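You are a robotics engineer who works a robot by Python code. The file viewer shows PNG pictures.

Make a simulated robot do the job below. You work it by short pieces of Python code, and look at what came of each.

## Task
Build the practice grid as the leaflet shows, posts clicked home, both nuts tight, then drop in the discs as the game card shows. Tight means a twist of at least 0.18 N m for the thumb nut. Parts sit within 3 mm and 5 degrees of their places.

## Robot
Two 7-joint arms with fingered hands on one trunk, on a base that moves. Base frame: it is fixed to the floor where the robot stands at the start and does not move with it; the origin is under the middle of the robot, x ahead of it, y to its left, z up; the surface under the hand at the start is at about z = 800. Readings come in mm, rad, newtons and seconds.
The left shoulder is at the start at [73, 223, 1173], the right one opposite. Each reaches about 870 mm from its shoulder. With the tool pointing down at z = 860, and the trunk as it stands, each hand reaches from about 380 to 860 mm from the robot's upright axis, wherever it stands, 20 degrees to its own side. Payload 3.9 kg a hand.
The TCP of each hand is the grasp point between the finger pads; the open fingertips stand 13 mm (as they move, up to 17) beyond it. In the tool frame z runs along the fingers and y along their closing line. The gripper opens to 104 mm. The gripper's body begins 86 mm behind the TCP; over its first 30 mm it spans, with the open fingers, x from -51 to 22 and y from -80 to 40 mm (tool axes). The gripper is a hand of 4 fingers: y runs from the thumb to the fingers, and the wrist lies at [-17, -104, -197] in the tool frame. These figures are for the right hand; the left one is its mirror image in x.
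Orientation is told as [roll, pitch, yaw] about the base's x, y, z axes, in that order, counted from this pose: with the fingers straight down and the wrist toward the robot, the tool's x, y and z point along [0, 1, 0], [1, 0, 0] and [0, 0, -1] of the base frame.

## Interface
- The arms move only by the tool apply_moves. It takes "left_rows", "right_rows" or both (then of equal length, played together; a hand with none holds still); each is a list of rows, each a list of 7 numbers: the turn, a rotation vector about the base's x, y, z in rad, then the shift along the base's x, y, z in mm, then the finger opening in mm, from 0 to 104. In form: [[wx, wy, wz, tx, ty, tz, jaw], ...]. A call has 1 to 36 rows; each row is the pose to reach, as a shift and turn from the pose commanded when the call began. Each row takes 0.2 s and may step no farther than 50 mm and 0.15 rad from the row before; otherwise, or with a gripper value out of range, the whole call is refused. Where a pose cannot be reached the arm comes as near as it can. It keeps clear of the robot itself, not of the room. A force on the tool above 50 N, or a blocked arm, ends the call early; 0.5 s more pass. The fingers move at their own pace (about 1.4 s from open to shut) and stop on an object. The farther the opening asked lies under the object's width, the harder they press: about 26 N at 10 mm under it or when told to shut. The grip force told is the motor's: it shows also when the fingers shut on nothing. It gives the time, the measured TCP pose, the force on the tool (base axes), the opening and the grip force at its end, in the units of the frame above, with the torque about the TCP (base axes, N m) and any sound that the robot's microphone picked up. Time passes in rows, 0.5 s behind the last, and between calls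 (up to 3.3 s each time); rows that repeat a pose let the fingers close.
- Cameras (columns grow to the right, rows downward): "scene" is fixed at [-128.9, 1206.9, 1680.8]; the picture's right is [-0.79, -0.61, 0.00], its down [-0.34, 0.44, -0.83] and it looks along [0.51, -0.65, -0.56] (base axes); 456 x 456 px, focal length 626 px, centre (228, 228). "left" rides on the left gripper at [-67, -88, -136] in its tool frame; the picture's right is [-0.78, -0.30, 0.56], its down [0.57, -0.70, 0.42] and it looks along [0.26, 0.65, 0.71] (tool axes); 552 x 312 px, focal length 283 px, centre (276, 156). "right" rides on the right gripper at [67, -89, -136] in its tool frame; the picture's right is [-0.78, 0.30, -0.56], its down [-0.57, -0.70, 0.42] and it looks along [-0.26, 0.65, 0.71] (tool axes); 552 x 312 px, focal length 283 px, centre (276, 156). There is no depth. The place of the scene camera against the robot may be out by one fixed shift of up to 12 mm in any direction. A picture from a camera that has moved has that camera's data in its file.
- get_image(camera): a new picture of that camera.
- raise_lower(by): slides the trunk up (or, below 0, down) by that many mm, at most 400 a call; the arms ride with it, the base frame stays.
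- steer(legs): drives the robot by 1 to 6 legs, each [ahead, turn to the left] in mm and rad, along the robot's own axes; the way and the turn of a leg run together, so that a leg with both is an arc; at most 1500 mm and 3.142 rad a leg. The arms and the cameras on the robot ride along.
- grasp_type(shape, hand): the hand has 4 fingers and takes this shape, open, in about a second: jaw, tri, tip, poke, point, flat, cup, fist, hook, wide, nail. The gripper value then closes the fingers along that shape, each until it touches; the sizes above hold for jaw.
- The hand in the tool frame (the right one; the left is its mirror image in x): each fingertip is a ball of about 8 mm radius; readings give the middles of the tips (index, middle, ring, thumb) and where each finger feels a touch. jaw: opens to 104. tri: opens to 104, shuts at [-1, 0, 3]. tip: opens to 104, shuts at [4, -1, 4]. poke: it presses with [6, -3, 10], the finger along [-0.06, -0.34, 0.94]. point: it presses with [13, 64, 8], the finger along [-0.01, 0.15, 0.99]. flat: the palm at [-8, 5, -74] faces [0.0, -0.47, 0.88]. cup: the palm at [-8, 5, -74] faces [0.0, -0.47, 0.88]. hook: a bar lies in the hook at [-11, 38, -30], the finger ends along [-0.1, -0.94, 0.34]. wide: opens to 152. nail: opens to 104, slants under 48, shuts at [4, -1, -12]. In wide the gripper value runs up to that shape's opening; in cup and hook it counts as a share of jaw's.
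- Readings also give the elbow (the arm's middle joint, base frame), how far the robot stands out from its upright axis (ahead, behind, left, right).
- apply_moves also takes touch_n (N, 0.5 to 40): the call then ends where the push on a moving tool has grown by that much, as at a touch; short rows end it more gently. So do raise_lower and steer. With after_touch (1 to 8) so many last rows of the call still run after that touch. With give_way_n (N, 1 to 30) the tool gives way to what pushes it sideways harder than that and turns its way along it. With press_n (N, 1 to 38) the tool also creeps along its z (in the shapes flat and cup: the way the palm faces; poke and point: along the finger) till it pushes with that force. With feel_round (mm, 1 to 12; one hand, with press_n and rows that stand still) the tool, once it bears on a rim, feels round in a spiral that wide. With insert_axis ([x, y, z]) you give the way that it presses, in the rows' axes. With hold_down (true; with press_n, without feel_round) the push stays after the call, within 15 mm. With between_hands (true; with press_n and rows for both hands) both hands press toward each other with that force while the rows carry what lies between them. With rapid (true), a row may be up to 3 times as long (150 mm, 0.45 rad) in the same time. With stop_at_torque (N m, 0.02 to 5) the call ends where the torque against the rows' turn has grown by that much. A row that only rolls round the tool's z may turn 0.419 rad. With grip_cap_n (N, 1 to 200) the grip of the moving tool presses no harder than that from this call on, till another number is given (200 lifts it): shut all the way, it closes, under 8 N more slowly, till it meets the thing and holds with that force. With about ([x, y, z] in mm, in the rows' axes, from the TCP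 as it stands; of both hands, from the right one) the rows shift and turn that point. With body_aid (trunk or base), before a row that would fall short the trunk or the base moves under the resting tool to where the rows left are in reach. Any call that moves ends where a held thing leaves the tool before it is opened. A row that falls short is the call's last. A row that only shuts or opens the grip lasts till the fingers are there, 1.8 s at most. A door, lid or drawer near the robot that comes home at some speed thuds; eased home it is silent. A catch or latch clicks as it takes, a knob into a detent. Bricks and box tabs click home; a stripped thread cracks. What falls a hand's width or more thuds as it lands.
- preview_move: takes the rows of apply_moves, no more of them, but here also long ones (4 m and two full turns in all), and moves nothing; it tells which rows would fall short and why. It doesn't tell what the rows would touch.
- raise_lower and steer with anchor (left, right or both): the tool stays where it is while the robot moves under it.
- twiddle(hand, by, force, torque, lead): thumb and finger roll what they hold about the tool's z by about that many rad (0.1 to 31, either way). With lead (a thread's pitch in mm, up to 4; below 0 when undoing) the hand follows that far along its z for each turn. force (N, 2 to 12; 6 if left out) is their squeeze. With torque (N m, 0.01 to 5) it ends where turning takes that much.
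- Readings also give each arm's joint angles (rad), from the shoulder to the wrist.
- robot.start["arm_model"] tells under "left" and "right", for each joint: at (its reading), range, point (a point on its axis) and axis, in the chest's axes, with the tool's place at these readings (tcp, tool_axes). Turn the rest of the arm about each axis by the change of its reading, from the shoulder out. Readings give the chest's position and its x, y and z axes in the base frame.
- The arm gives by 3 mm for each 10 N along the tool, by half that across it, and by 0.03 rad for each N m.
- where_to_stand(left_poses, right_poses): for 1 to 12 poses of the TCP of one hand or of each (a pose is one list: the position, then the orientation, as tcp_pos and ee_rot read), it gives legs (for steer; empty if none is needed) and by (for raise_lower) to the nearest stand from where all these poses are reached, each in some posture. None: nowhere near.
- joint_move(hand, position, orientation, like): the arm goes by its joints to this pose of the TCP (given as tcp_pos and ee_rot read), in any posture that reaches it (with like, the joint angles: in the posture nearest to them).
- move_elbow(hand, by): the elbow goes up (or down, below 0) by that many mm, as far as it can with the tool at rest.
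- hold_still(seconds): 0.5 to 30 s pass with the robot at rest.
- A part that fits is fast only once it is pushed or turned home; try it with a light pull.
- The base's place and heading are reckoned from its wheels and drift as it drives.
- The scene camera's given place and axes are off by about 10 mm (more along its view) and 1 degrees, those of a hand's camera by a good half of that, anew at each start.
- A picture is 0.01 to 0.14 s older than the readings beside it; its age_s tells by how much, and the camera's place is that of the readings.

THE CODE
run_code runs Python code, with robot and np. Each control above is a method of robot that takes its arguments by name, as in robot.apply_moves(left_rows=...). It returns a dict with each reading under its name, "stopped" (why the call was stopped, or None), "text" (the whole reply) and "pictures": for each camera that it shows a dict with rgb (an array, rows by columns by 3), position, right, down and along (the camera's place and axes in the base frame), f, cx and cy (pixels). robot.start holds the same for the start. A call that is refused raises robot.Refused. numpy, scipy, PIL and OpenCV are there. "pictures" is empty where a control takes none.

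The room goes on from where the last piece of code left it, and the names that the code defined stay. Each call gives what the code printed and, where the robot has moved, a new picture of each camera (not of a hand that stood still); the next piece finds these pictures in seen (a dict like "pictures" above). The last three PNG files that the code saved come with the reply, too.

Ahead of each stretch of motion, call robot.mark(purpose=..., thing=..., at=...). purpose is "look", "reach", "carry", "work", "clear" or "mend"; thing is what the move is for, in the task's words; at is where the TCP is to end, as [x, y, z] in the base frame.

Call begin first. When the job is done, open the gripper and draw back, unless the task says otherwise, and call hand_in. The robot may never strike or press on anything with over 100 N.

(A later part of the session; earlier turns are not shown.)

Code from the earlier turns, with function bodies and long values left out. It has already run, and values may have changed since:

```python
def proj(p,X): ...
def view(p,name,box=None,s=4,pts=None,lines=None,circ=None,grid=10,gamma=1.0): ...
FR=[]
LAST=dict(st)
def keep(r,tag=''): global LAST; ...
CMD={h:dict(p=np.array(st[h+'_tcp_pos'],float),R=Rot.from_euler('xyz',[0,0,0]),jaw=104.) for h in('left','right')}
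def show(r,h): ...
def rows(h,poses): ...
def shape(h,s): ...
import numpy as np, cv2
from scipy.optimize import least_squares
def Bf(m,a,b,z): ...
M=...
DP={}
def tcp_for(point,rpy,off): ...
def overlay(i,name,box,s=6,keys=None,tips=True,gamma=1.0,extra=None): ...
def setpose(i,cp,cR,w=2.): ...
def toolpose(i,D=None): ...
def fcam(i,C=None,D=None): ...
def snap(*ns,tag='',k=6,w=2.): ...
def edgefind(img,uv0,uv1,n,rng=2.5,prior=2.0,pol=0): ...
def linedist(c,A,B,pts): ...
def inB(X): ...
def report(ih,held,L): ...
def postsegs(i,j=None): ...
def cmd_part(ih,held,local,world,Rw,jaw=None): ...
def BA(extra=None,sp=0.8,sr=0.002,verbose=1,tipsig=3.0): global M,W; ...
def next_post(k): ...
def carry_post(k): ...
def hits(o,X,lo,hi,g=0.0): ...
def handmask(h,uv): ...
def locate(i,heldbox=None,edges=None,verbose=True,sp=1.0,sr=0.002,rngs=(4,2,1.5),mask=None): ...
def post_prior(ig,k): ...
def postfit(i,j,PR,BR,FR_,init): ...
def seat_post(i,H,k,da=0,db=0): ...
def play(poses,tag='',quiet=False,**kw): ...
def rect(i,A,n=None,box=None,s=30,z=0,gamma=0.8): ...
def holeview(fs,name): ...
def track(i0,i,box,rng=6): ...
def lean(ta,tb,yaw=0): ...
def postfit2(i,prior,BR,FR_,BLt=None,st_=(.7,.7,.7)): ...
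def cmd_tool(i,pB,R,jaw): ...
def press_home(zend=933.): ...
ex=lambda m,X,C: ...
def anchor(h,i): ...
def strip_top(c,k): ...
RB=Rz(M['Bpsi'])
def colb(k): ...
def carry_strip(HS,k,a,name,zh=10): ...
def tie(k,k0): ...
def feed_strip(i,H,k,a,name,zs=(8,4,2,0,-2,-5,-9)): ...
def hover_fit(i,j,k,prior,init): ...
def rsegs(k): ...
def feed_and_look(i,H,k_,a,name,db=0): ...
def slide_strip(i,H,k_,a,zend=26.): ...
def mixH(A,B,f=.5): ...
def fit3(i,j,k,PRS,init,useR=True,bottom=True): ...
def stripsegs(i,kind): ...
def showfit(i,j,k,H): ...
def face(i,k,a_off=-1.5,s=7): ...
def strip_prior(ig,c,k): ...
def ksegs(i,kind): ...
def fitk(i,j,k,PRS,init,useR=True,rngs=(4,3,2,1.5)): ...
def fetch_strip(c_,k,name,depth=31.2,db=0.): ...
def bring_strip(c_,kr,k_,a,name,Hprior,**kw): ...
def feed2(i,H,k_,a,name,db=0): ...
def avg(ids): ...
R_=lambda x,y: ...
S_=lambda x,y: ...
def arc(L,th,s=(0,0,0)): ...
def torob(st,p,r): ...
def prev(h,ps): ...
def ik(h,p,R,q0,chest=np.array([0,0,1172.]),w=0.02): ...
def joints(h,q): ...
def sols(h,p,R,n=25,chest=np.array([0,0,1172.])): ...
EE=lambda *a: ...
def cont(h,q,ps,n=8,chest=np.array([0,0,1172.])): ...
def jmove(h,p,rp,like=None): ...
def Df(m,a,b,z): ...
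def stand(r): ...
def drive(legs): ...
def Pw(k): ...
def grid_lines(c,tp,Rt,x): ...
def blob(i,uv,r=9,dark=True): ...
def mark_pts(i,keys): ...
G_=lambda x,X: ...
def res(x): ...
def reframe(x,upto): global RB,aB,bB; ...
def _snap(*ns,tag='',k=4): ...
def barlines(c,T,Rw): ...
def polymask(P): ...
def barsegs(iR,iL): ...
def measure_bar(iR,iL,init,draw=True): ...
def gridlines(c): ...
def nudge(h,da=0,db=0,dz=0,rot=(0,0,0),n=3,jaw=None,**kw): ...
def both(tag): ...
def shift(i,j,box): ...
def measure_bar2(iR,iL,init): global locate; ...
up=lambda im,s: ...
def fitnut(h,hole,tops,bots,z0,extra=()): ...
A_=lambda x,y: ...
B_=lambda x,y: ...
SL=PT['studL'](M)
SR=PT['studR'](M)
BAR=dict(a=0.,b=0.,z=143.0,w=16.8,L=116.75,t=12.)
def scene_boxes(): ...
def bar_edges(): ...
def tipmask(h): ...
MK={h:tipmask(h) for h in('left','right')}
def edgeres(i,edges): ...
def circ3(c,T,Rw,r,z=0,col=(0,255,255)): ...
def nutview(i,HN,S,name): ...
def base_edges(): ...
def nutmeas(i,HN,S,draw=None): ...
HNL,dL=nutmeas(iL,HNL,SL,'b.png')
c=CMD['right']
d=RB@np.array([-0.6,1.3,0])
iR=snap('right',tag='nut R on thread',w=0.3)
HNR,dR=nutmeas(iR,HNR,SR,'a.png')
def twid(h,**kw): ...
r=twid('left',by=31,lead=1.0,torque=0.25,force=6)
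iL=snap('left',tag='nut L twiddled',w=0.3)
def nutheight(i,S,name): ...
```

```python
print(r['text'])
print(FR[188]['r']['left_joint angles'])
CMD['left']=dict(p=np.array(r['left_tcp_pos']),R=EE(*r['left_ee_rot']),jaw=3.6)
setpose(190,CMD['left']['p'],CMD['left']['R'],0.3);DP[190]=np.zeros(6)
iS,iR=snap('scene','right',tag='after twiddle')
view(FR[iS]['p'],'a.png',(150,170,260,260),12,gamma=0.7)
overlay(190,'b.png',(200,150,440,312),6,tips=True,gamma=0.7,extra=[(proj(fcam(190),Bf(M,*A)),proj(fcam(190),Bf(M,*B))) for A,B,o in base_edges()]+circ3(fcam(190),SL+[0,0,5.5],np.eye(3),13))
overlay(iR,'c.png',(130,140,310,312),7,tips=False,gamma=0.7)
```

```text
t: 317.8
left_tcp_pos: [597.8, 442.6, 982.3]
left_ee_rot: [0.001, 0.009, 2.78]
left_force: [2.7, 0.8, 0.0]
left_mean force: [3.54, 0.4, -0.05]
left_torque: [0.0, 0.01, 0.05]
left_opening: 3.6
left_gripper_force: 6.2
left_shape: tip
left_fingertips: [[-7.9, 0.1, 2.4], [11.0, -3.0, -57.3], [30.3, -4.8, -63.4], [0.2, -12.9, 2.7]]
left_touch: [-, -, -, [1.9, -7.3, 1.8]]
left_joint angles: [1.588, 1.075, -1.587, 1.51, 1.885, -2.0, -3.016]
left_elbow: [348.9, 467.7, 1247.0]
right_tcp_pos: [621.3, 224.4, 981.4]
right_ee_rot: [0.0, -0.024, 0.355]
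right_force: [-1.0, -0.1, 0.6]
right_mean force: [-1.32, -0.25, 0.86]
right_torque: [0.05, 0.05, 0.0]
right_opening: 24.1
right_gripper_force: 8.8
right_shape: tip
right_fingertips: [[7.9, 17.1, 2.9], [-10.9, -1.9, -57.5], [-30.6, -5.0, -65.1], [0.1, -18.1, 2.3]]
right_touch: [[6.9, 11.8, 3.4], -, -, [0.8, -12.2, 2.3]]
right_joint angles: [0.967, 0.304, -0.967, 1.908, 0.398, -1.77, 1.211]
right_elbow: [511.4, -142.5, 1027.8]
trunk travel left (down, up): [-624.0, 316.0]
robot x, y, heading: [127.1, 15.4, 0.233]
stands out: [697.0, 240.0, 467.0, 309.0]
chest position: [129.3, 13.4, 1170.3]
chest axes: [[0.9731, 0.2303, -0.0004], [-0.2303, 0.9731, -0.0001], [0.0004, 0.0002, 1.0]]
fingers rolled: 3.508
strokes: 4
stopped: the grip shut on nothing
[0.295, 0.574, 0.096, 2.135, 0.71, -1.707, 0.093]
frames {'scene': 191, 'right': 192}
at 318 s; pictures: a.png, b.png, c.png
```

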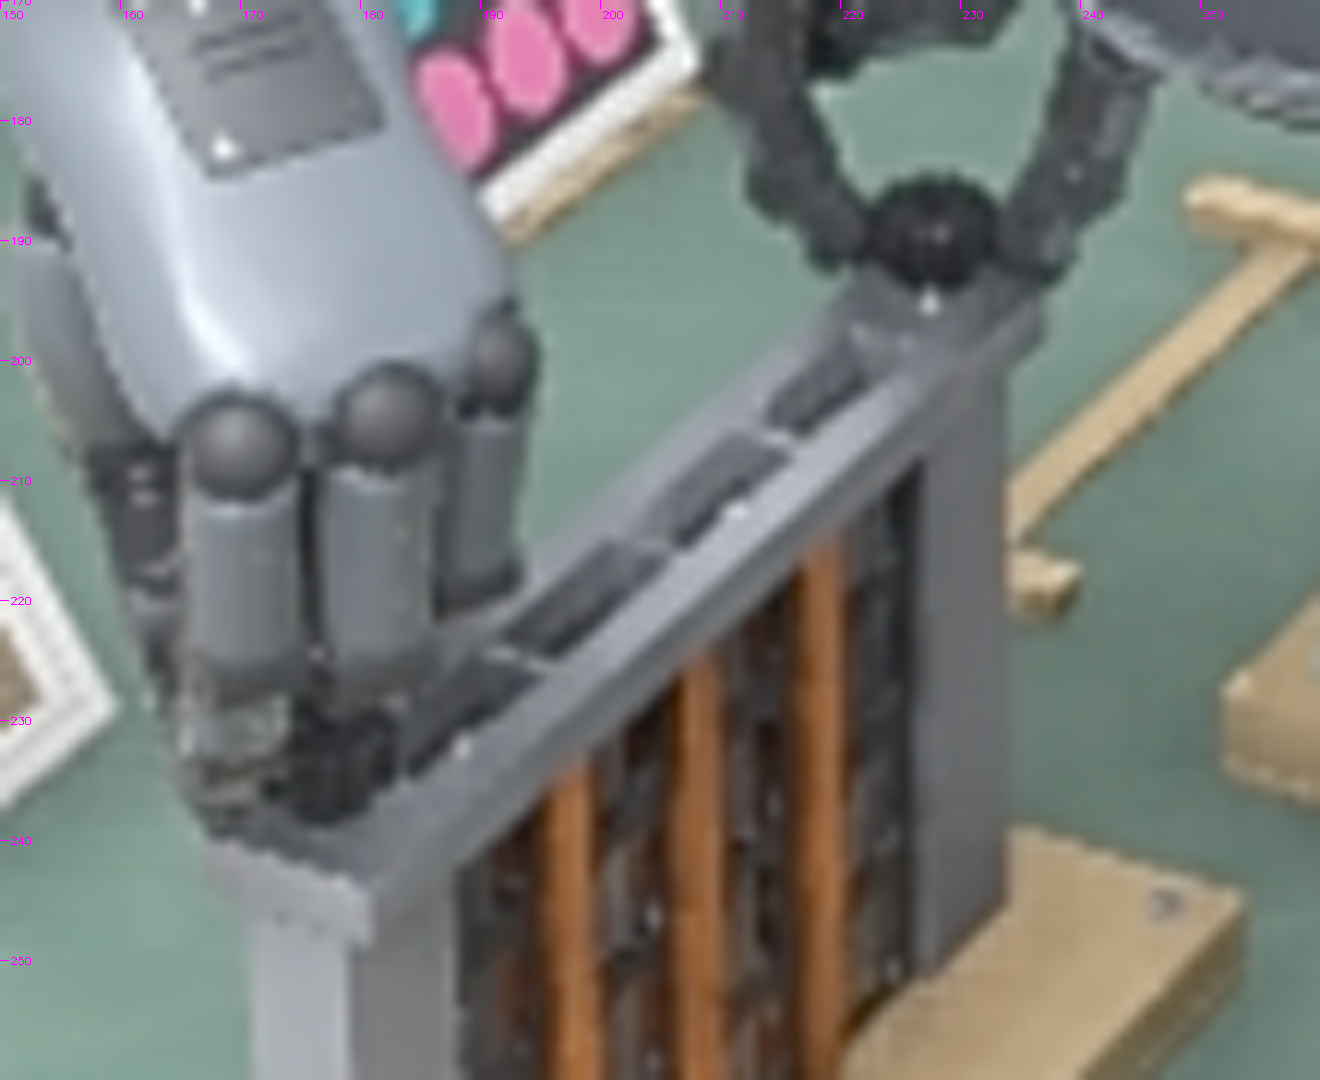

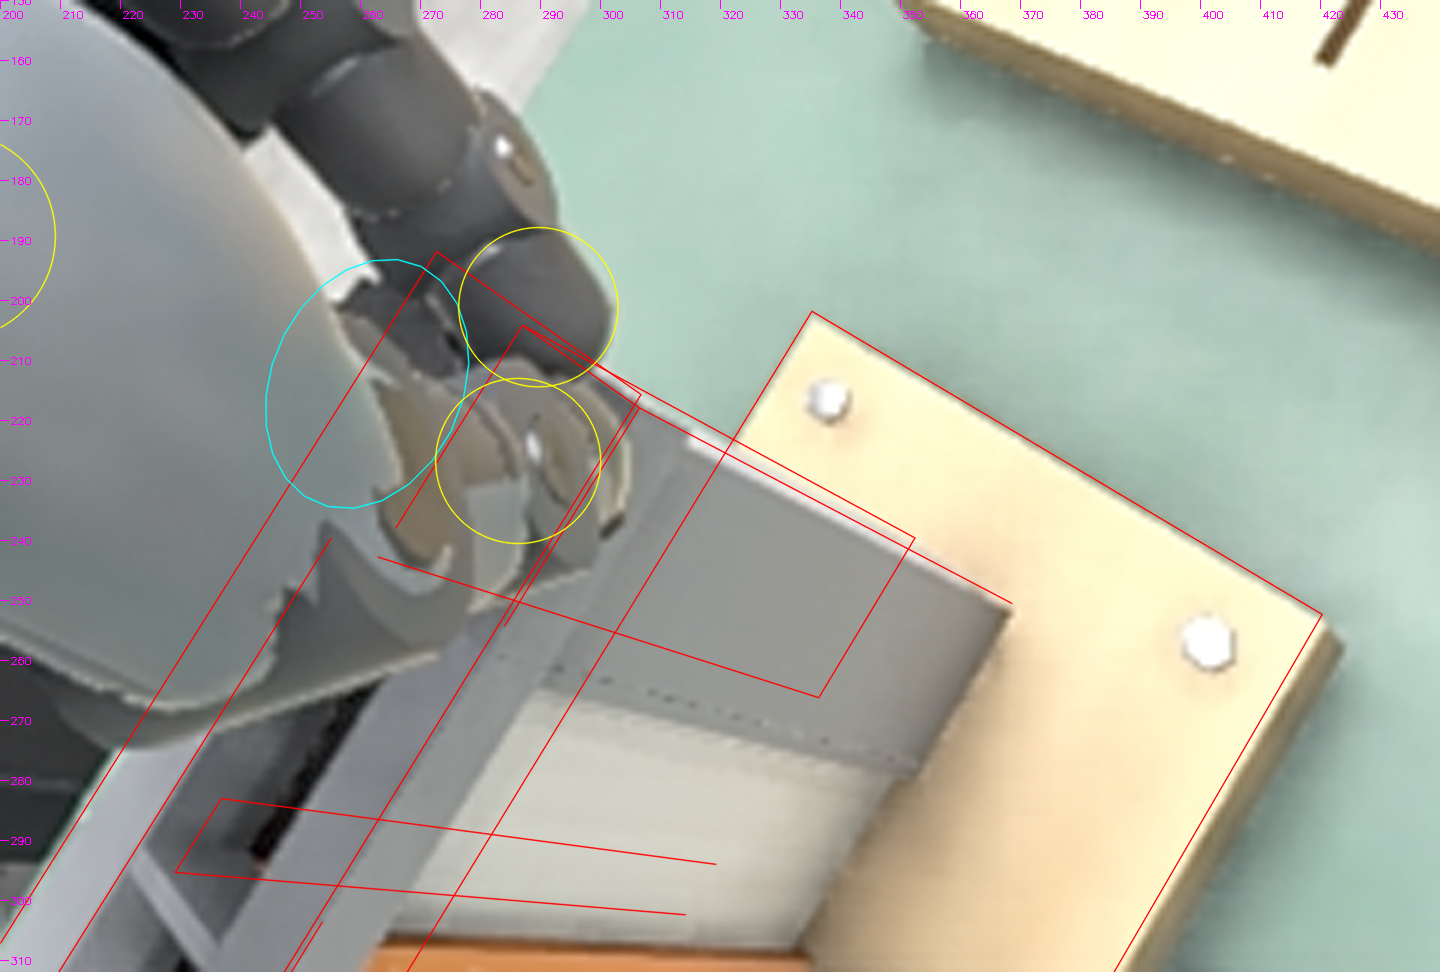

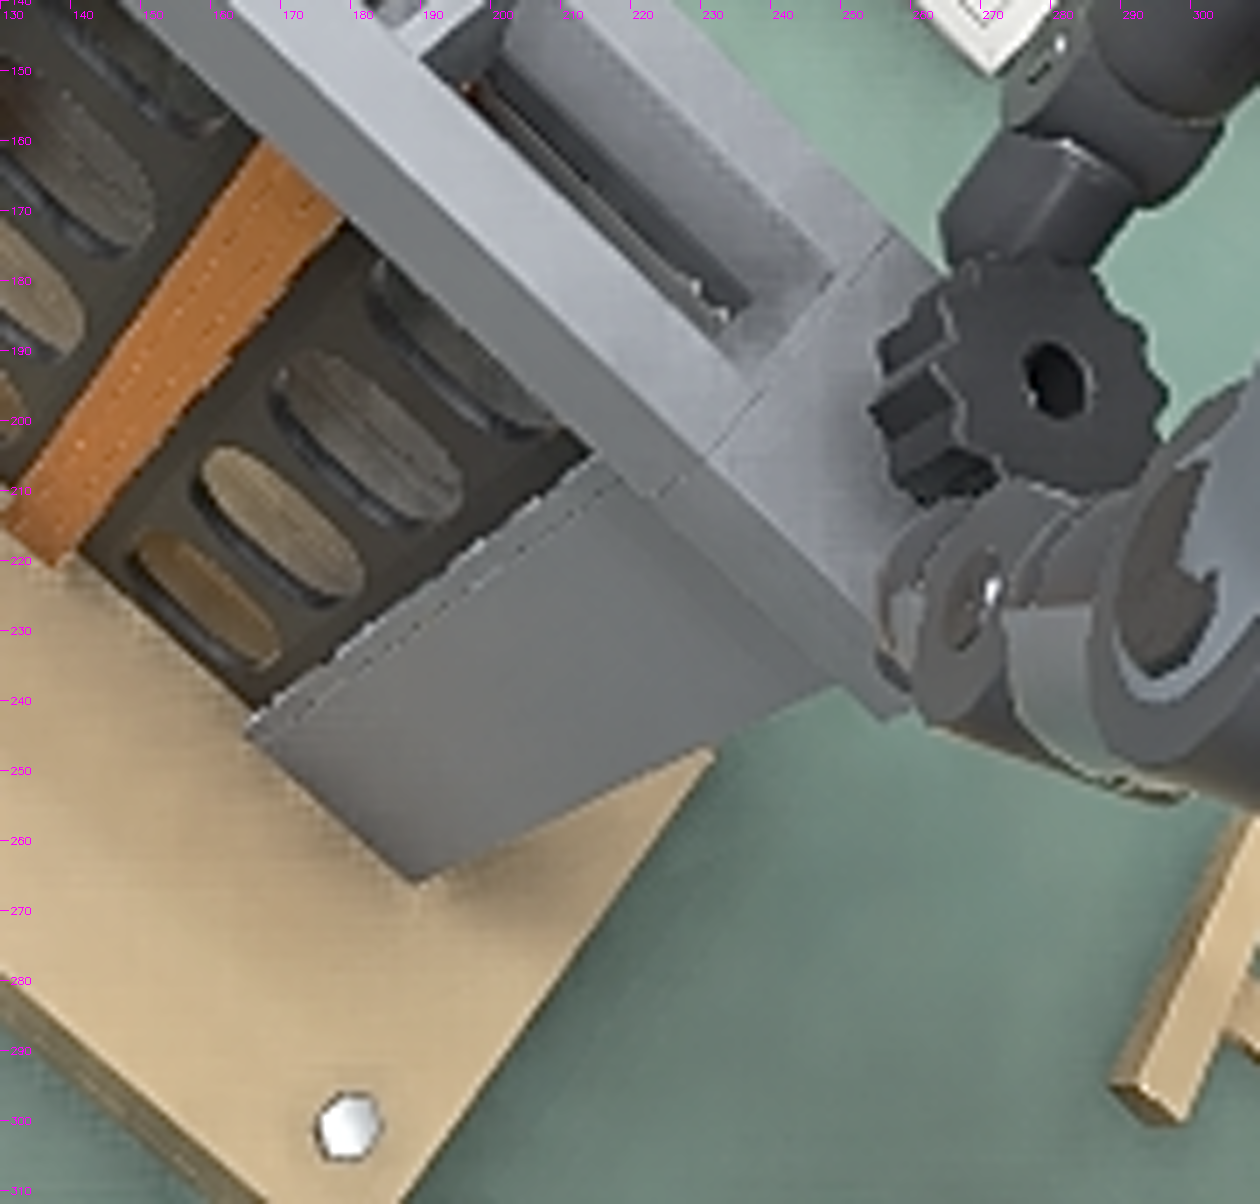

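```python
c=CMD['left'];y0=2.78-2*np.pi;y1=-0.25
pe=tcp_for(SL+[0,0,23],(0,0,y1),(-3,-0.5,3.3));print(pe)
ps=[(c['p']+[1,1.5,5],c['R'],4),(c['p']+[1,1.5,16],EE(0,0,y0+0.03),6),((c['p']+pe)/2+[0,0,10],EE(0,0,y0+0.12),14),(pe,EE(0,0,y0+0.26),22)]
ys=np.linspace(y0+0.26,y1,13)[1:]
ps+=[(pe,EE(0,0,y),min(44,26+4*k)) for k,y in enumerate(ys)]
pv=robot.preview_move(left_rows=rows('left',ps));print(pv['text'])
if 'every row is in reach' in pv['text']:
    robot.mark(purpose='mend',thing='left thumb nut',at=[float(x) for x in pe])
    r=play({'left':ps});print(r['left_joint angles'])
    iL,iS=snap('left','scene',tag='nut L look',w=0.3)
    locate(iL,mask=MK['left'],sp=2,sr=0.004)
    c=fcam(iL);ex_=[]
    for z,col in((14,(255,0,0)),(19,(0,255,255))): ex_+=circ3(c,np.array([SL[0],SL[1],M['Bz']+BAR['z']+z]),np.eye(3),3.4,0,col)
    overlay(iL,'b.png',(250,160,360,270),11,tips=False,gamma=0.6,extra=ex_)
```

```text
[ 592.05  434.89 1005.07]
left hand would fall short: row 16 (row 16: joint 6, 7 at its end (1 is at the shoulder); short by 1.0 mm and 3.019 rad; another posture of the arm reaches the last pose; with body_aid the robot looks for a place from which the rows are in reach)
left fingertips at the last pose, as now bent (base frame): [[591.0, 429.0, 1004.0], [592.0, 448.0, 1063.0], [595.0, 467.0, 1070.0], [580.0, 440.0, 1003.0]]
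at 318 s; pictures: scene
```

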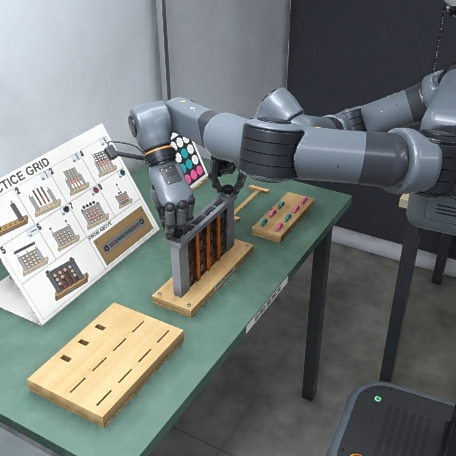

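```python
def rows(h,poses):
    c=CMD[h];out=[];pv=np.zeros(3)
    for p,R,j in poses:
        v=(R*c['R'].inv()).as_rotvec();n=np.linalg.norm(v)
        if n>1e-6:
            v2=v-2*np.pi*v/n
            if np.linalg.norm(v2-pv)<np.linalg.norm(v-pv): v=v2
        pv=v;out.append([float(x) for x in np.r_[v,p-c['p'],j]])
    return out
pv=robot.preview_move(left_rows=rows('left',ps));print(pv['text'])
if 'every row is in reach' in pv['text']:
    robot.mark(purpose='mend',thing='left thumb nut',at=[float(x) for x in pe])
    r=play({'left':ps});print(r['left_joint angles'])
    iL,iS=snap('left','scene',tag='nut L look',w=0.3)
    locate(iL,mask=MK['left'],sp=2,sr=0.004)
    c=fcam(iL);ex_=[]
    for z,col in((14,(255,0,0)),(19,(0,255,255))): ex_+=circ3(c,np.array([SL[0],SL[1],M['Bz']+BAR['z']+z]),np.eye(3),3.4,0,col)
    overlay(iL,'b.png',(250,160,360,270),11,tips=False,gamma=0.6,extra=ex_)
```

```text
every row is in reach
left fingertips at the last pose, as now bent (base frame): [[591.0, 429.0, 1004.0], [592.0, 448.0, 1063.0], [595.0, 467.0, 1070.0], [580.0, 440.0, 1003.0]]
{'t': 321.5, 'stopped': None, 'left_tcp_pos': [593.1, 437.3, 1005.8], 'left_ee_rot': [0.0, -0.006, -0.253], 'left_force': [-0.4, 0.0, 0.1], 'left_torque': [0.01, 0.01, 0.0], 'left_opening': 43.3, 'left_gripper_force': 0.1, 'left_fingertips': [[-9.0, 28.5, 3.8], [11.0, -4.0, -46.7], [29.6, -7.5, -54.1], [0.2, -29.7, 3.1]], 'left_elbow': [153.7, 521.2, 1284.3]}
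left joints allow a turn about the tool's z of: [3.142, -3.142]
cmd [ 592.05  434.89 1005.07]
[1.906, 1.791, -2.016, 2.161, 1.642, -0.637, 0.209]
frames {'left': 193, 'scene': 194}
locate 193 [ 1.5  1.   1.4 -0.5 -1.2  0.2] true-cmd [0.4 0.9 1.4] [(9, 0.3), (23, -0.1), (13, 0.2), (15, 0.3), (14, 0.9), (8, -0.3), (14, 0.2), (9, 0.3), (8, -0.1), (19, -0.0), (21, 0.1), (17, -1.7), (18, 0.1), (15, -0.7), (15, 0.4), (14, -0.1), (13, 0.1), (3, -1.1), (12, 0.2)]
at 322 s; pictures: scene, left, b.png
```

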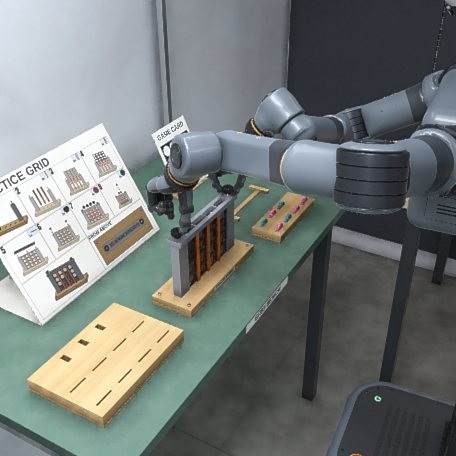

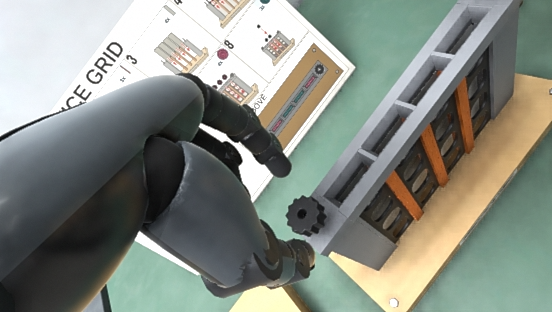

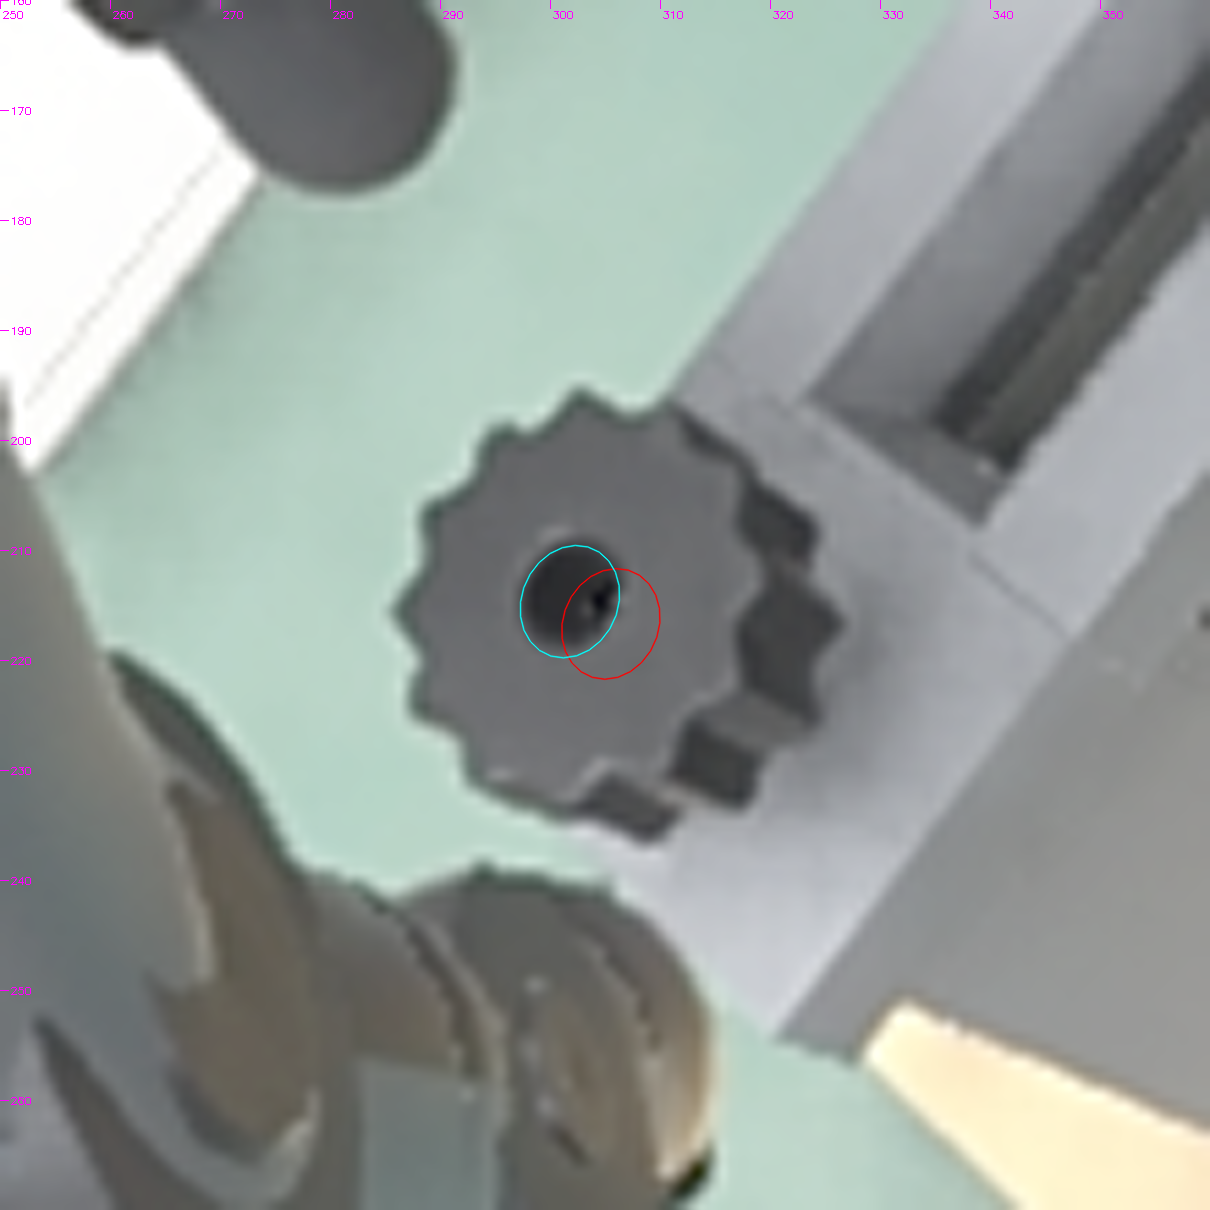

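```python
def nuttop(i,S,r_=8):
    c=fcam(i);f=lambda z:proj(c,[S[0],S[1],M['Bz']+BAR['z']+z]);return f
f=nuttop(193,SL);u=np.array((250+570/11,160+596/11))
s=least_squares(lambda z:f(z[0])-u,[18.]);print('left nut top above bar',s.x,s.fun)
robot.mark(purpose='reach',thing='left thumb nut',at=[float(x) for x in SL+[20,0,5]])
r=shape('left','poke')
iL,iS=snap('left','scene',tag='poke',w=0.3)
view(FR[iS]['p'],'a.png',(130,150,260,260),10,gamma=0.7)
```

```text
left nut top above bar [19.21] [-0.21  0.39]
{'t': 323.1, 'stopped': None, 'left_tcp_pos': [592.6, 437.3, 1006.1], 'left_ee_rot': [0.0, -0.006, -0.255], 'left_force': [-1.0, -0.6, 1.3], 'left_torque': [-0.01, 0.02, -0.01], 'left_opening': 0.2, 'left_gripper_force': 0.0, 'left_fingertips': [[-6.2, -6.1, 0.7], [10.5, -3.2, -41.5], [30.0, -7.4, -47.5], [-16.8, 0.1, -34.0]], 'left_elbow': [151.7, 520.1, 1285.9]}

frames {'left': 195, 'scene': 196}
at 323 s; pictures: scene, left, a.png
```

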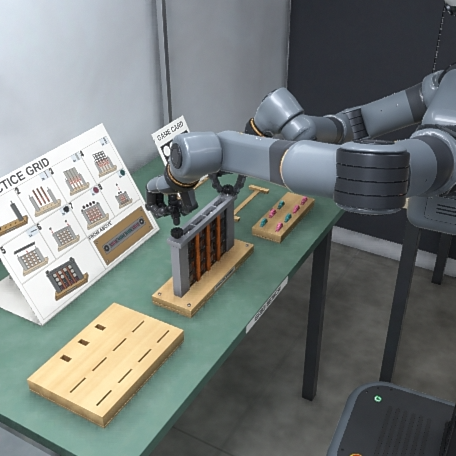

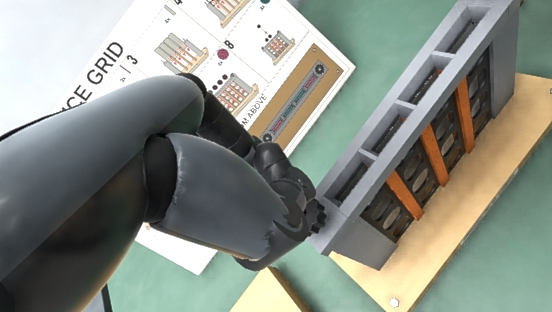

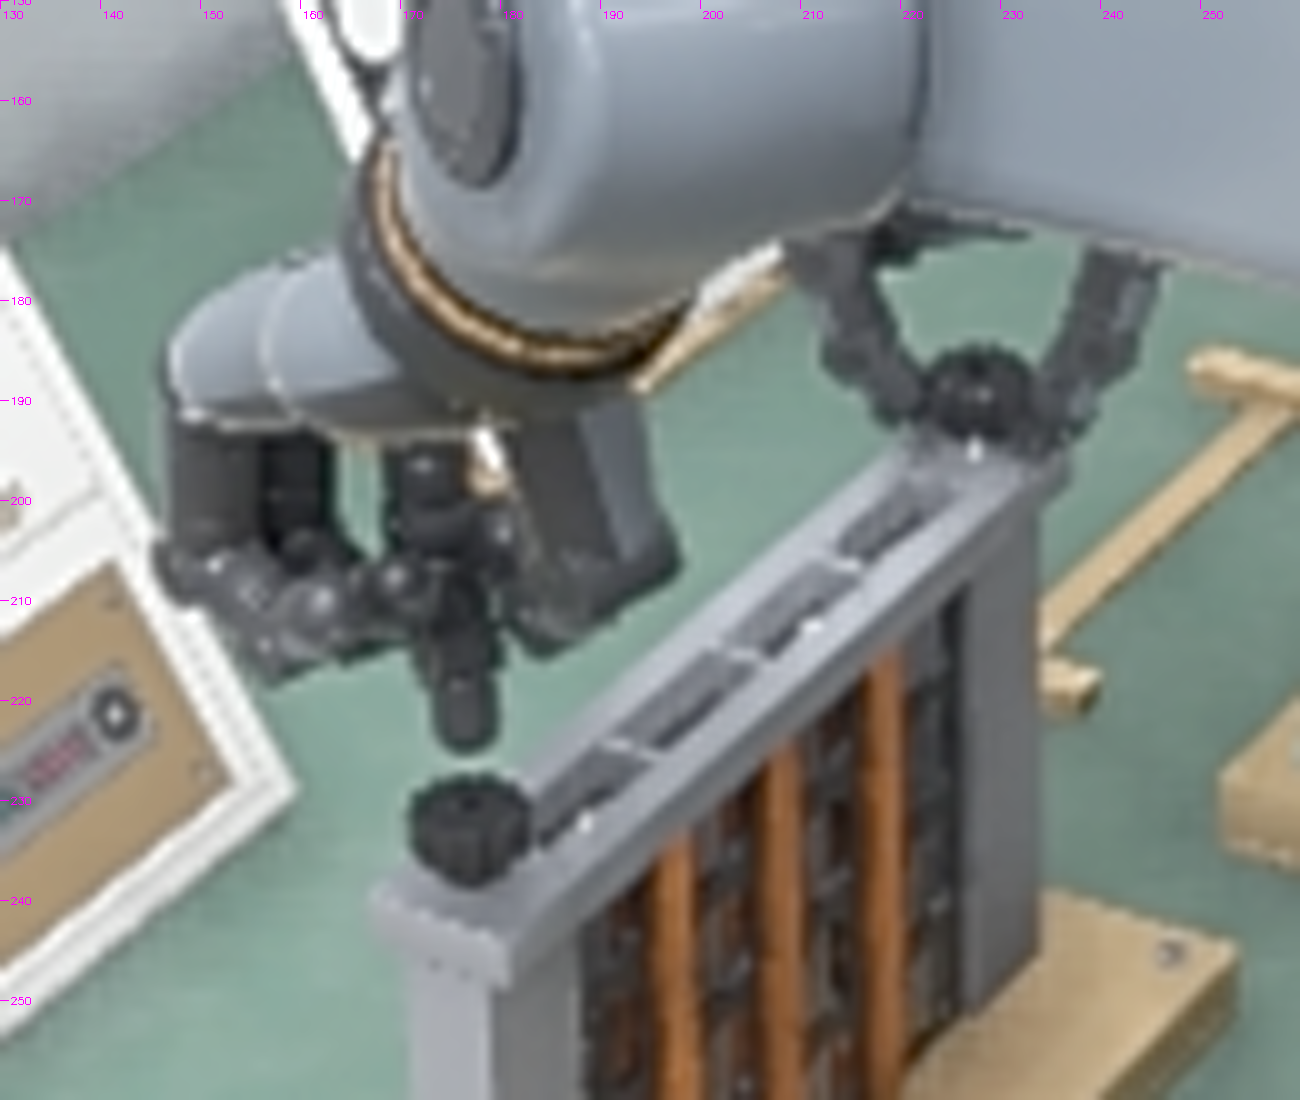

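```python
def orbit(h,S,rp,tip,a0,turns,z0,z1,rad=18.,off=(0,0,0),lead_in=(),n=30):
    P=lambda a,r_,z:tcp_for(np.array([S[0]+r_*np.cos(a),S[1]+r_*np.sin(a),z])-off,rp,tip)
    R=EE(*rp);ps=list(lead_in)
    for k in range(1,n+1):
        f=k/n;r_=rad+(2.0 if k==1 else 0)+(6 if k==n else 0);ps.append((P(a0-2*np.pi*turns*f,r_,z0+(z1-z0)*f),R,104))
    return ps,P
rpL=(0,-0.12,-0.25);tipL=(-6.2,-6.1,0.7);offL=np.array([0.3,0.7,1.0]);a0=np.pi/2+0.3
_,P=orbit('left',SL,rpL,tipL,a0,2,978.5,976,off=offL)
li=[(P(a0,14,1000),EE(0,-0.05,-0.25),104),(P(a0+.1,26,993),EE(0,-0.1,-0.25),104),(P(a0+.2,27,983),EE(*rpL),104),(P(a0+.1,24,978.5),EE(*rpL),104)]
ps,P=orbit('left',SL,rpL,tipL,a0,2,978.5,976,off=offL,lead_in=li,n=31)
robot.mark(purpose='work',thing='left thumb nut',at=[float(x) for x in ps[-1][0]])
r=play({'left':ps})
def nutlook(h,S,name,tag):
    i=snap(h,tag=tag,w=0.3);locate(i,mask=MK[h],sp=2,sr=0.004,verbose=False);c=fcam(i);ex_=[]
    for z,col in((14,(255,0,0)),(19,(0,255,255))): ex_+=circ3(c,np.array([S[0],S[1],M['Bz']+BAR['z']+z]),np.eye(3),3.4,0,col)+circ3(c,np.array([S[0],S[1],M['Bz']+BAR['z']+z]),np.eye(3),13,0,col)
    u=proj(c,S+[0,0,3]);box=(int(u[0])-45,int(u[1])-45,int(u[0])+45,int(u[1])+45);print(box,'true-cmd',toolpose(i)[0]-CMD[h]['p'])
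    overlay(i,name,box,12,tips=False,gamma=0.6,extra=ex_);return i
iL=nutlook('left',SL,'b.png','orbit L1')
iS=snap('scene');view(FR[iS]['p'],'a.png',(150,200,210,260),16,gamma=0.7)
```

```text
{'t': 330.7, 'stopped': 'stopped in row 35 (left hand): the force on the tool passed its limit at 53 N (the readings are from after the stop); the commanded pose is now the measured one', 'left_tcp_pos': [581.3, 427.3, 977.3], 'left_ee_rot': [-0.027, -0.113, -0.287], 'left_force': [-4.6, -5.5, 1.4], 'left_torque': [0.05, 0.0, -0.03], 'left_opening': 0.2, 'left_gripper_force': 0.1, 'left_fingertips': [[-6.8, -2.9, 1.5], [11.4, -3.2, -46.0], [30.0, -7.0, -54.5], [-6.9, -3.6, -40.2]], 'left_touch': [[-3.0, 4.1, -7.9], None, None, None], 'left_elbow': [134.4, 521.0, 1274.2]}
left joints allow a turn about the tool's z of: [0.0, 0.0] | stops so far: 1, the hardest at 53 N | stopped in row 35 (left hand): the force on the tool passed its limit at 53 N (the readings are from after the stop); the commanded pose is now the measured one
cmd [580.94 429.76 976.75]
frames {'left': 197}
(214, 155, 304, 245) true-cmd [ 0.57 -3.25 -0.35]
frames {'scene': 198}
at 331 s; hardest force stop 53 N; pictures: scene, left, b.png, a.png
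```

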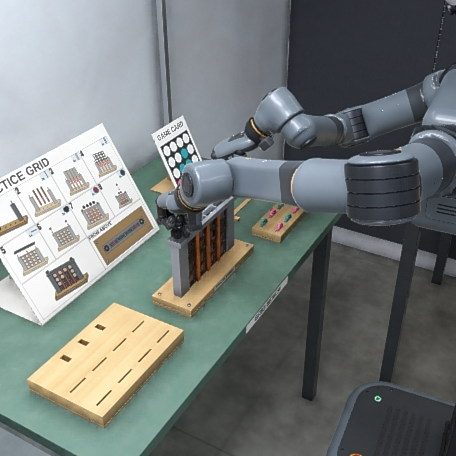

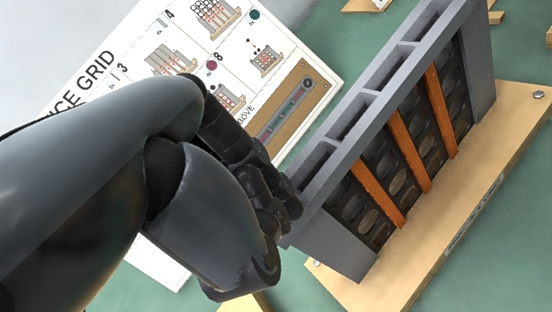

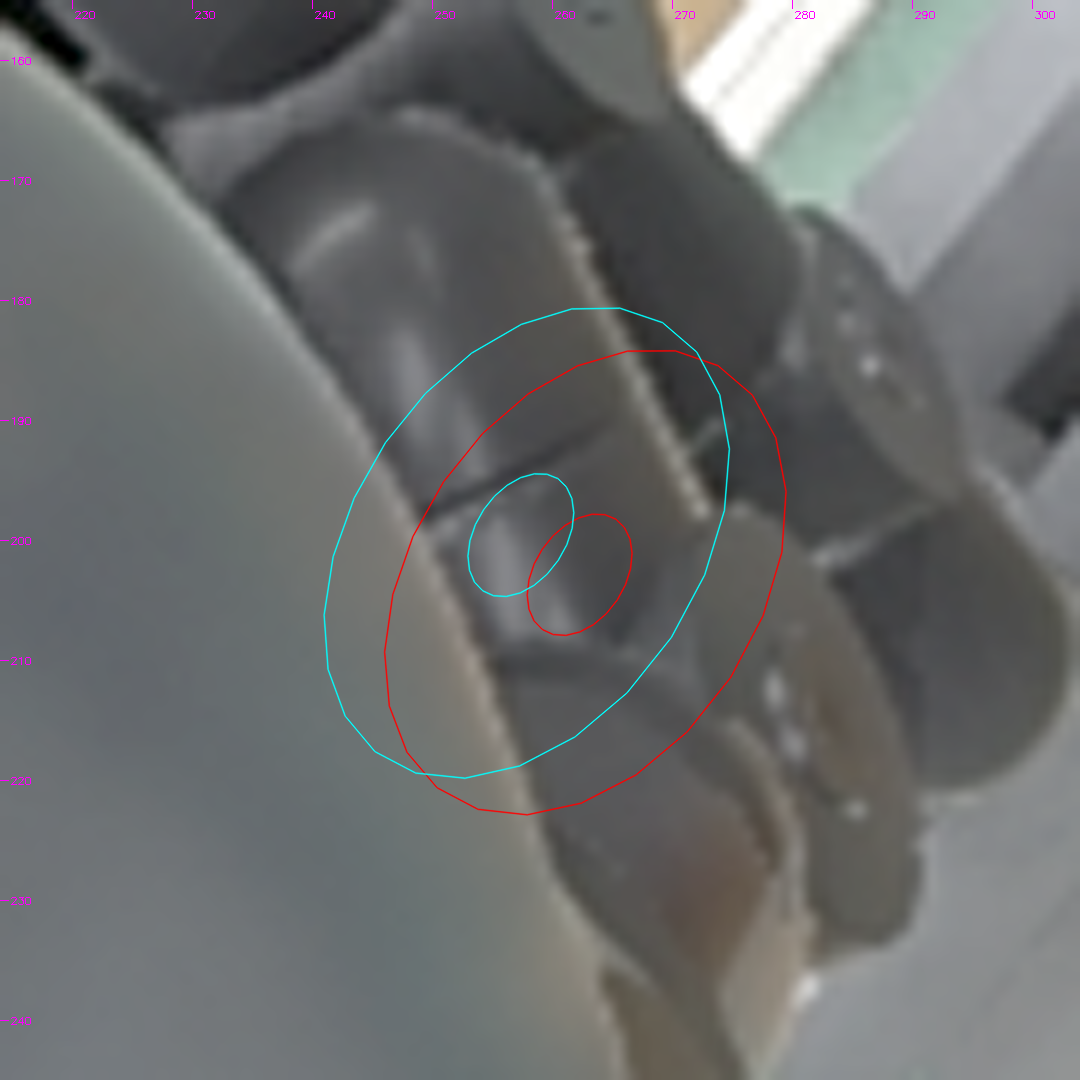

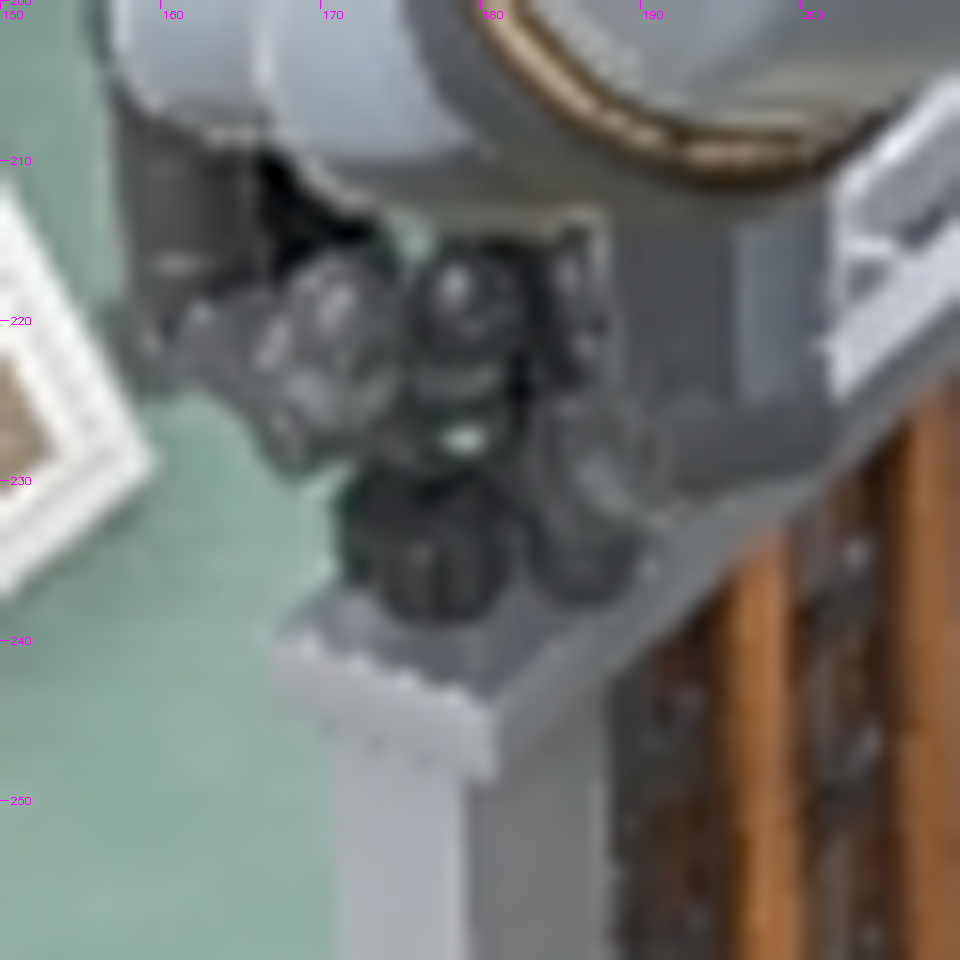

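```python
CMD['left']=dict(p=np.array(r['left_tcp_pos']),R=EE(*r['left_ee_rot']),jaw=104)
c=CMD['left'];pe=tcp_for(SL+[0,0,26],(0,0,-0.25),(-1.5,-0.5,3))
robot.mark(purpose='mend',thing='left thumb nut',at=[float(x) for x in pe])
ps=[(c['p']+[-3,-3,2],c['R'],104),(c['p']+[-6,-5,12],c['R'],104),(c['p']+[-3,-2,26],EE(-.015,-0.06,-0.27),104),((c['p']+pe)/2+[0,0,15],EE(0,-0.02,-0.25),104),(pe,EE(0,0,-0.25),104)]
r=play({'left':ps})
if not r['stopped']:
    r=shape('left','tri')
    iL=nutlook('left',SL,'b.png','after orbit')
    iS,iR=snap('scene','right');view(FR[iS]['p'],'a.png',(150,170,260,260),12,gamma=0.7)
```

```text
{'t': 332.3, 'stopped': 'stopped in row 5 (left hand): the force on the tool passed its limit at 52 N (the readings are from after the stop); the commanded pose is now the measured one', 'left_tcp_pos': [577.5, 426.5, 980.7], 'left_ee_rot': [-0.013, 0.017, -0.257], 'left_force': [-1.6, -3.3, -0.5], 'left_torque': [0.04, 0.03, -0.03], 'left_opening': 0.2, 'left_gripper_force': 0.0, 'left_fingertips': [[-6.6, -2.7, 2.2], [11.4, -3.2, -46.0], [30.0, -7.0, -54.5], [-6.9, -3.6, -40.2]], 'left_touch': [[-0.6, 5.1, -4.0], None, None, None], 'left_elbow': [149.8, 520.0, 1279.0]}
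left joints allow a turn about the tool's z of: [3.316, -2.618] | stops so far: 2, the hardest at 53 N | stopped in row 5 (left hand): the force on the tool passed its limit at 52 N (the readings are from after the stop); the commanded pose is now the measured one
cmd [577.98 424.09 980.36]
at 332 s; hardest force stop 52 N; pictures: scene, left
```

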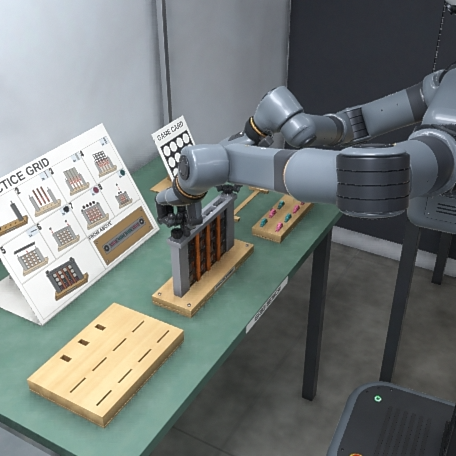

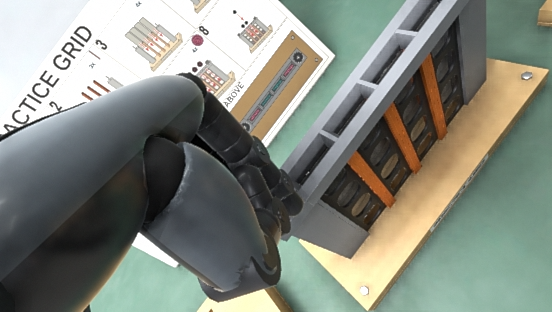

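```python
print(r['text'])
CMD['left']=dict(p=np.array(r['left_tcp_pos']),R=EE(*r['left_ee_rot']),jaw=104)
iS,iL,iR=snap('scene','left','right',tag='stuck',k=10,w=0.3)
locate(iL,mask=MK['left'],sp=2,sr=0.004)
tp,Rt=toolpose(iL);tipw=tp+Rt@np.array(r['left_fingertips'][0]);tw=tp+Rt@np.array(r['left_touch'][0])
print('tip',RB.T@(tipw-Bf(M,0,M['sb'],BAR['z'])),'touch',RB.T@(tw-Bf(M,0,M['sb'],BAR['z'])))
c=fcam(iS);ex_=[]
for z,col in((14,(255,0,0)),(19,(0,255,255))): ex_+=circ3(c,np.array([SL[0],SL[1],M['Bz']+BAR['z']+z]),np.eye(3),13,0,col)
view(FR[iS]['p'],'a.png',(155,205,205,255),20,gamma=0.6,pts=[proj(c,tipw),proj(c,tw)],lines=ex_)
view(FR[iS]['p'],'c.png',(155,205,205,255),20,gamma=0.5)
overlay(iL,'b.png',(240,150,340,260),11,tips=True,gamma=0.5)
```

```text
t: 332.3
left_tcp_pos: [577.5, 426.5, 980.7]
left_ee_rot: [-0.013, 0.017, -0.257]
left_force: [-1.6, -3.3, -0.5]
left_torque: [0.04, 0.03, -0.03]
left_opening: 0.2
left_gripper_force: 0.0
left_shape: poke
left_fingertips: [[-6.6, -2.7, 2.2], [11.4, -3.2, -46.0], [30.0, -7.0, -54.5], [-6.9, -3.6, -40.2]]
left_touch: [[-0.6, 5.1, -4.0], -, -, -]
left_joint angles: [1.815, 1.81, -1.993, 2.211, 1.573, -0.609, 0.253]
left_elbow: [149.8, 520.0, 1279.0]
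right_tcp_pos: [622.6, 221.2, 984.3]
right_ee_rot: [-0.006, -0.022, 0.347]
right_force: [0.2, -5.0, 0.6]
right_torque: [-0.06, 0.02, 0.01]
right_opening: 21.3
right_gripper_force: 8.9
right_shape: tip
right_fingertips: [[7.3, 17.8, 4.3], [-10.9, -1.9, -57.5], [-30.6, -5.0, -65.1], [0.2, -19.1, 2.7]]
right_touch: [[8.0, 12.3, 4.1], -, -, [2.1, -12.6, 3.9]]
right_joint angles: [0.97, 0.3, -0.965, 1.899, 0.4, -1.773, 1.208]
right_elbow: [509.2, -146.3, 1031.7]
left joints allow a turn about the tool's z of: [3.316, -2.618]
trunk travel left (down, up): [-623.0, 317.0]
robot x, y, heading: [127.0, 15.4, 0.231]
stands out: [585.0, 240.0, 567.0, 308.0]
chest position: [128.5, 11.7, 1171.0]
chest axes: [[0.9737, 0.2277, 0.0008], [-0.2277, 0.9737, 0.0007], [-0.0006, -0.0008, 1.0]]
stops so far: 2, the hardest at 53 N
stopped in row 5 (left hand): the force on the tool passed its limit at 52 N (the readings are from after the stop); the commanded pose is now the measured one
frames {'scene': 199, 'left': 200, 'right': 201}
locate 200 [ 1.8  0.9  1.1 -0.9 -0.  -0.9] true-cmd [-0.4  0.6 -0.1] [(17, 0.0), (13, -0.0), (12, 0.2), (16, 0.2), (19, 0.7), (8, -0.3), (14, 0.2), (12, 0.5), (8, -0.1), (12, 0.1), (13, 0.3), (21, -1.8), (21, 0.1), (19, -0.9), (20, 0.3), (12, -0.0), (14, -0.0), (13, 0.2)]
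tip [-19.36  -8.09  13.66] touch [-9.74 -5.52 19.67]
at 332 s; pictures: a.png, c.png, b.png
```

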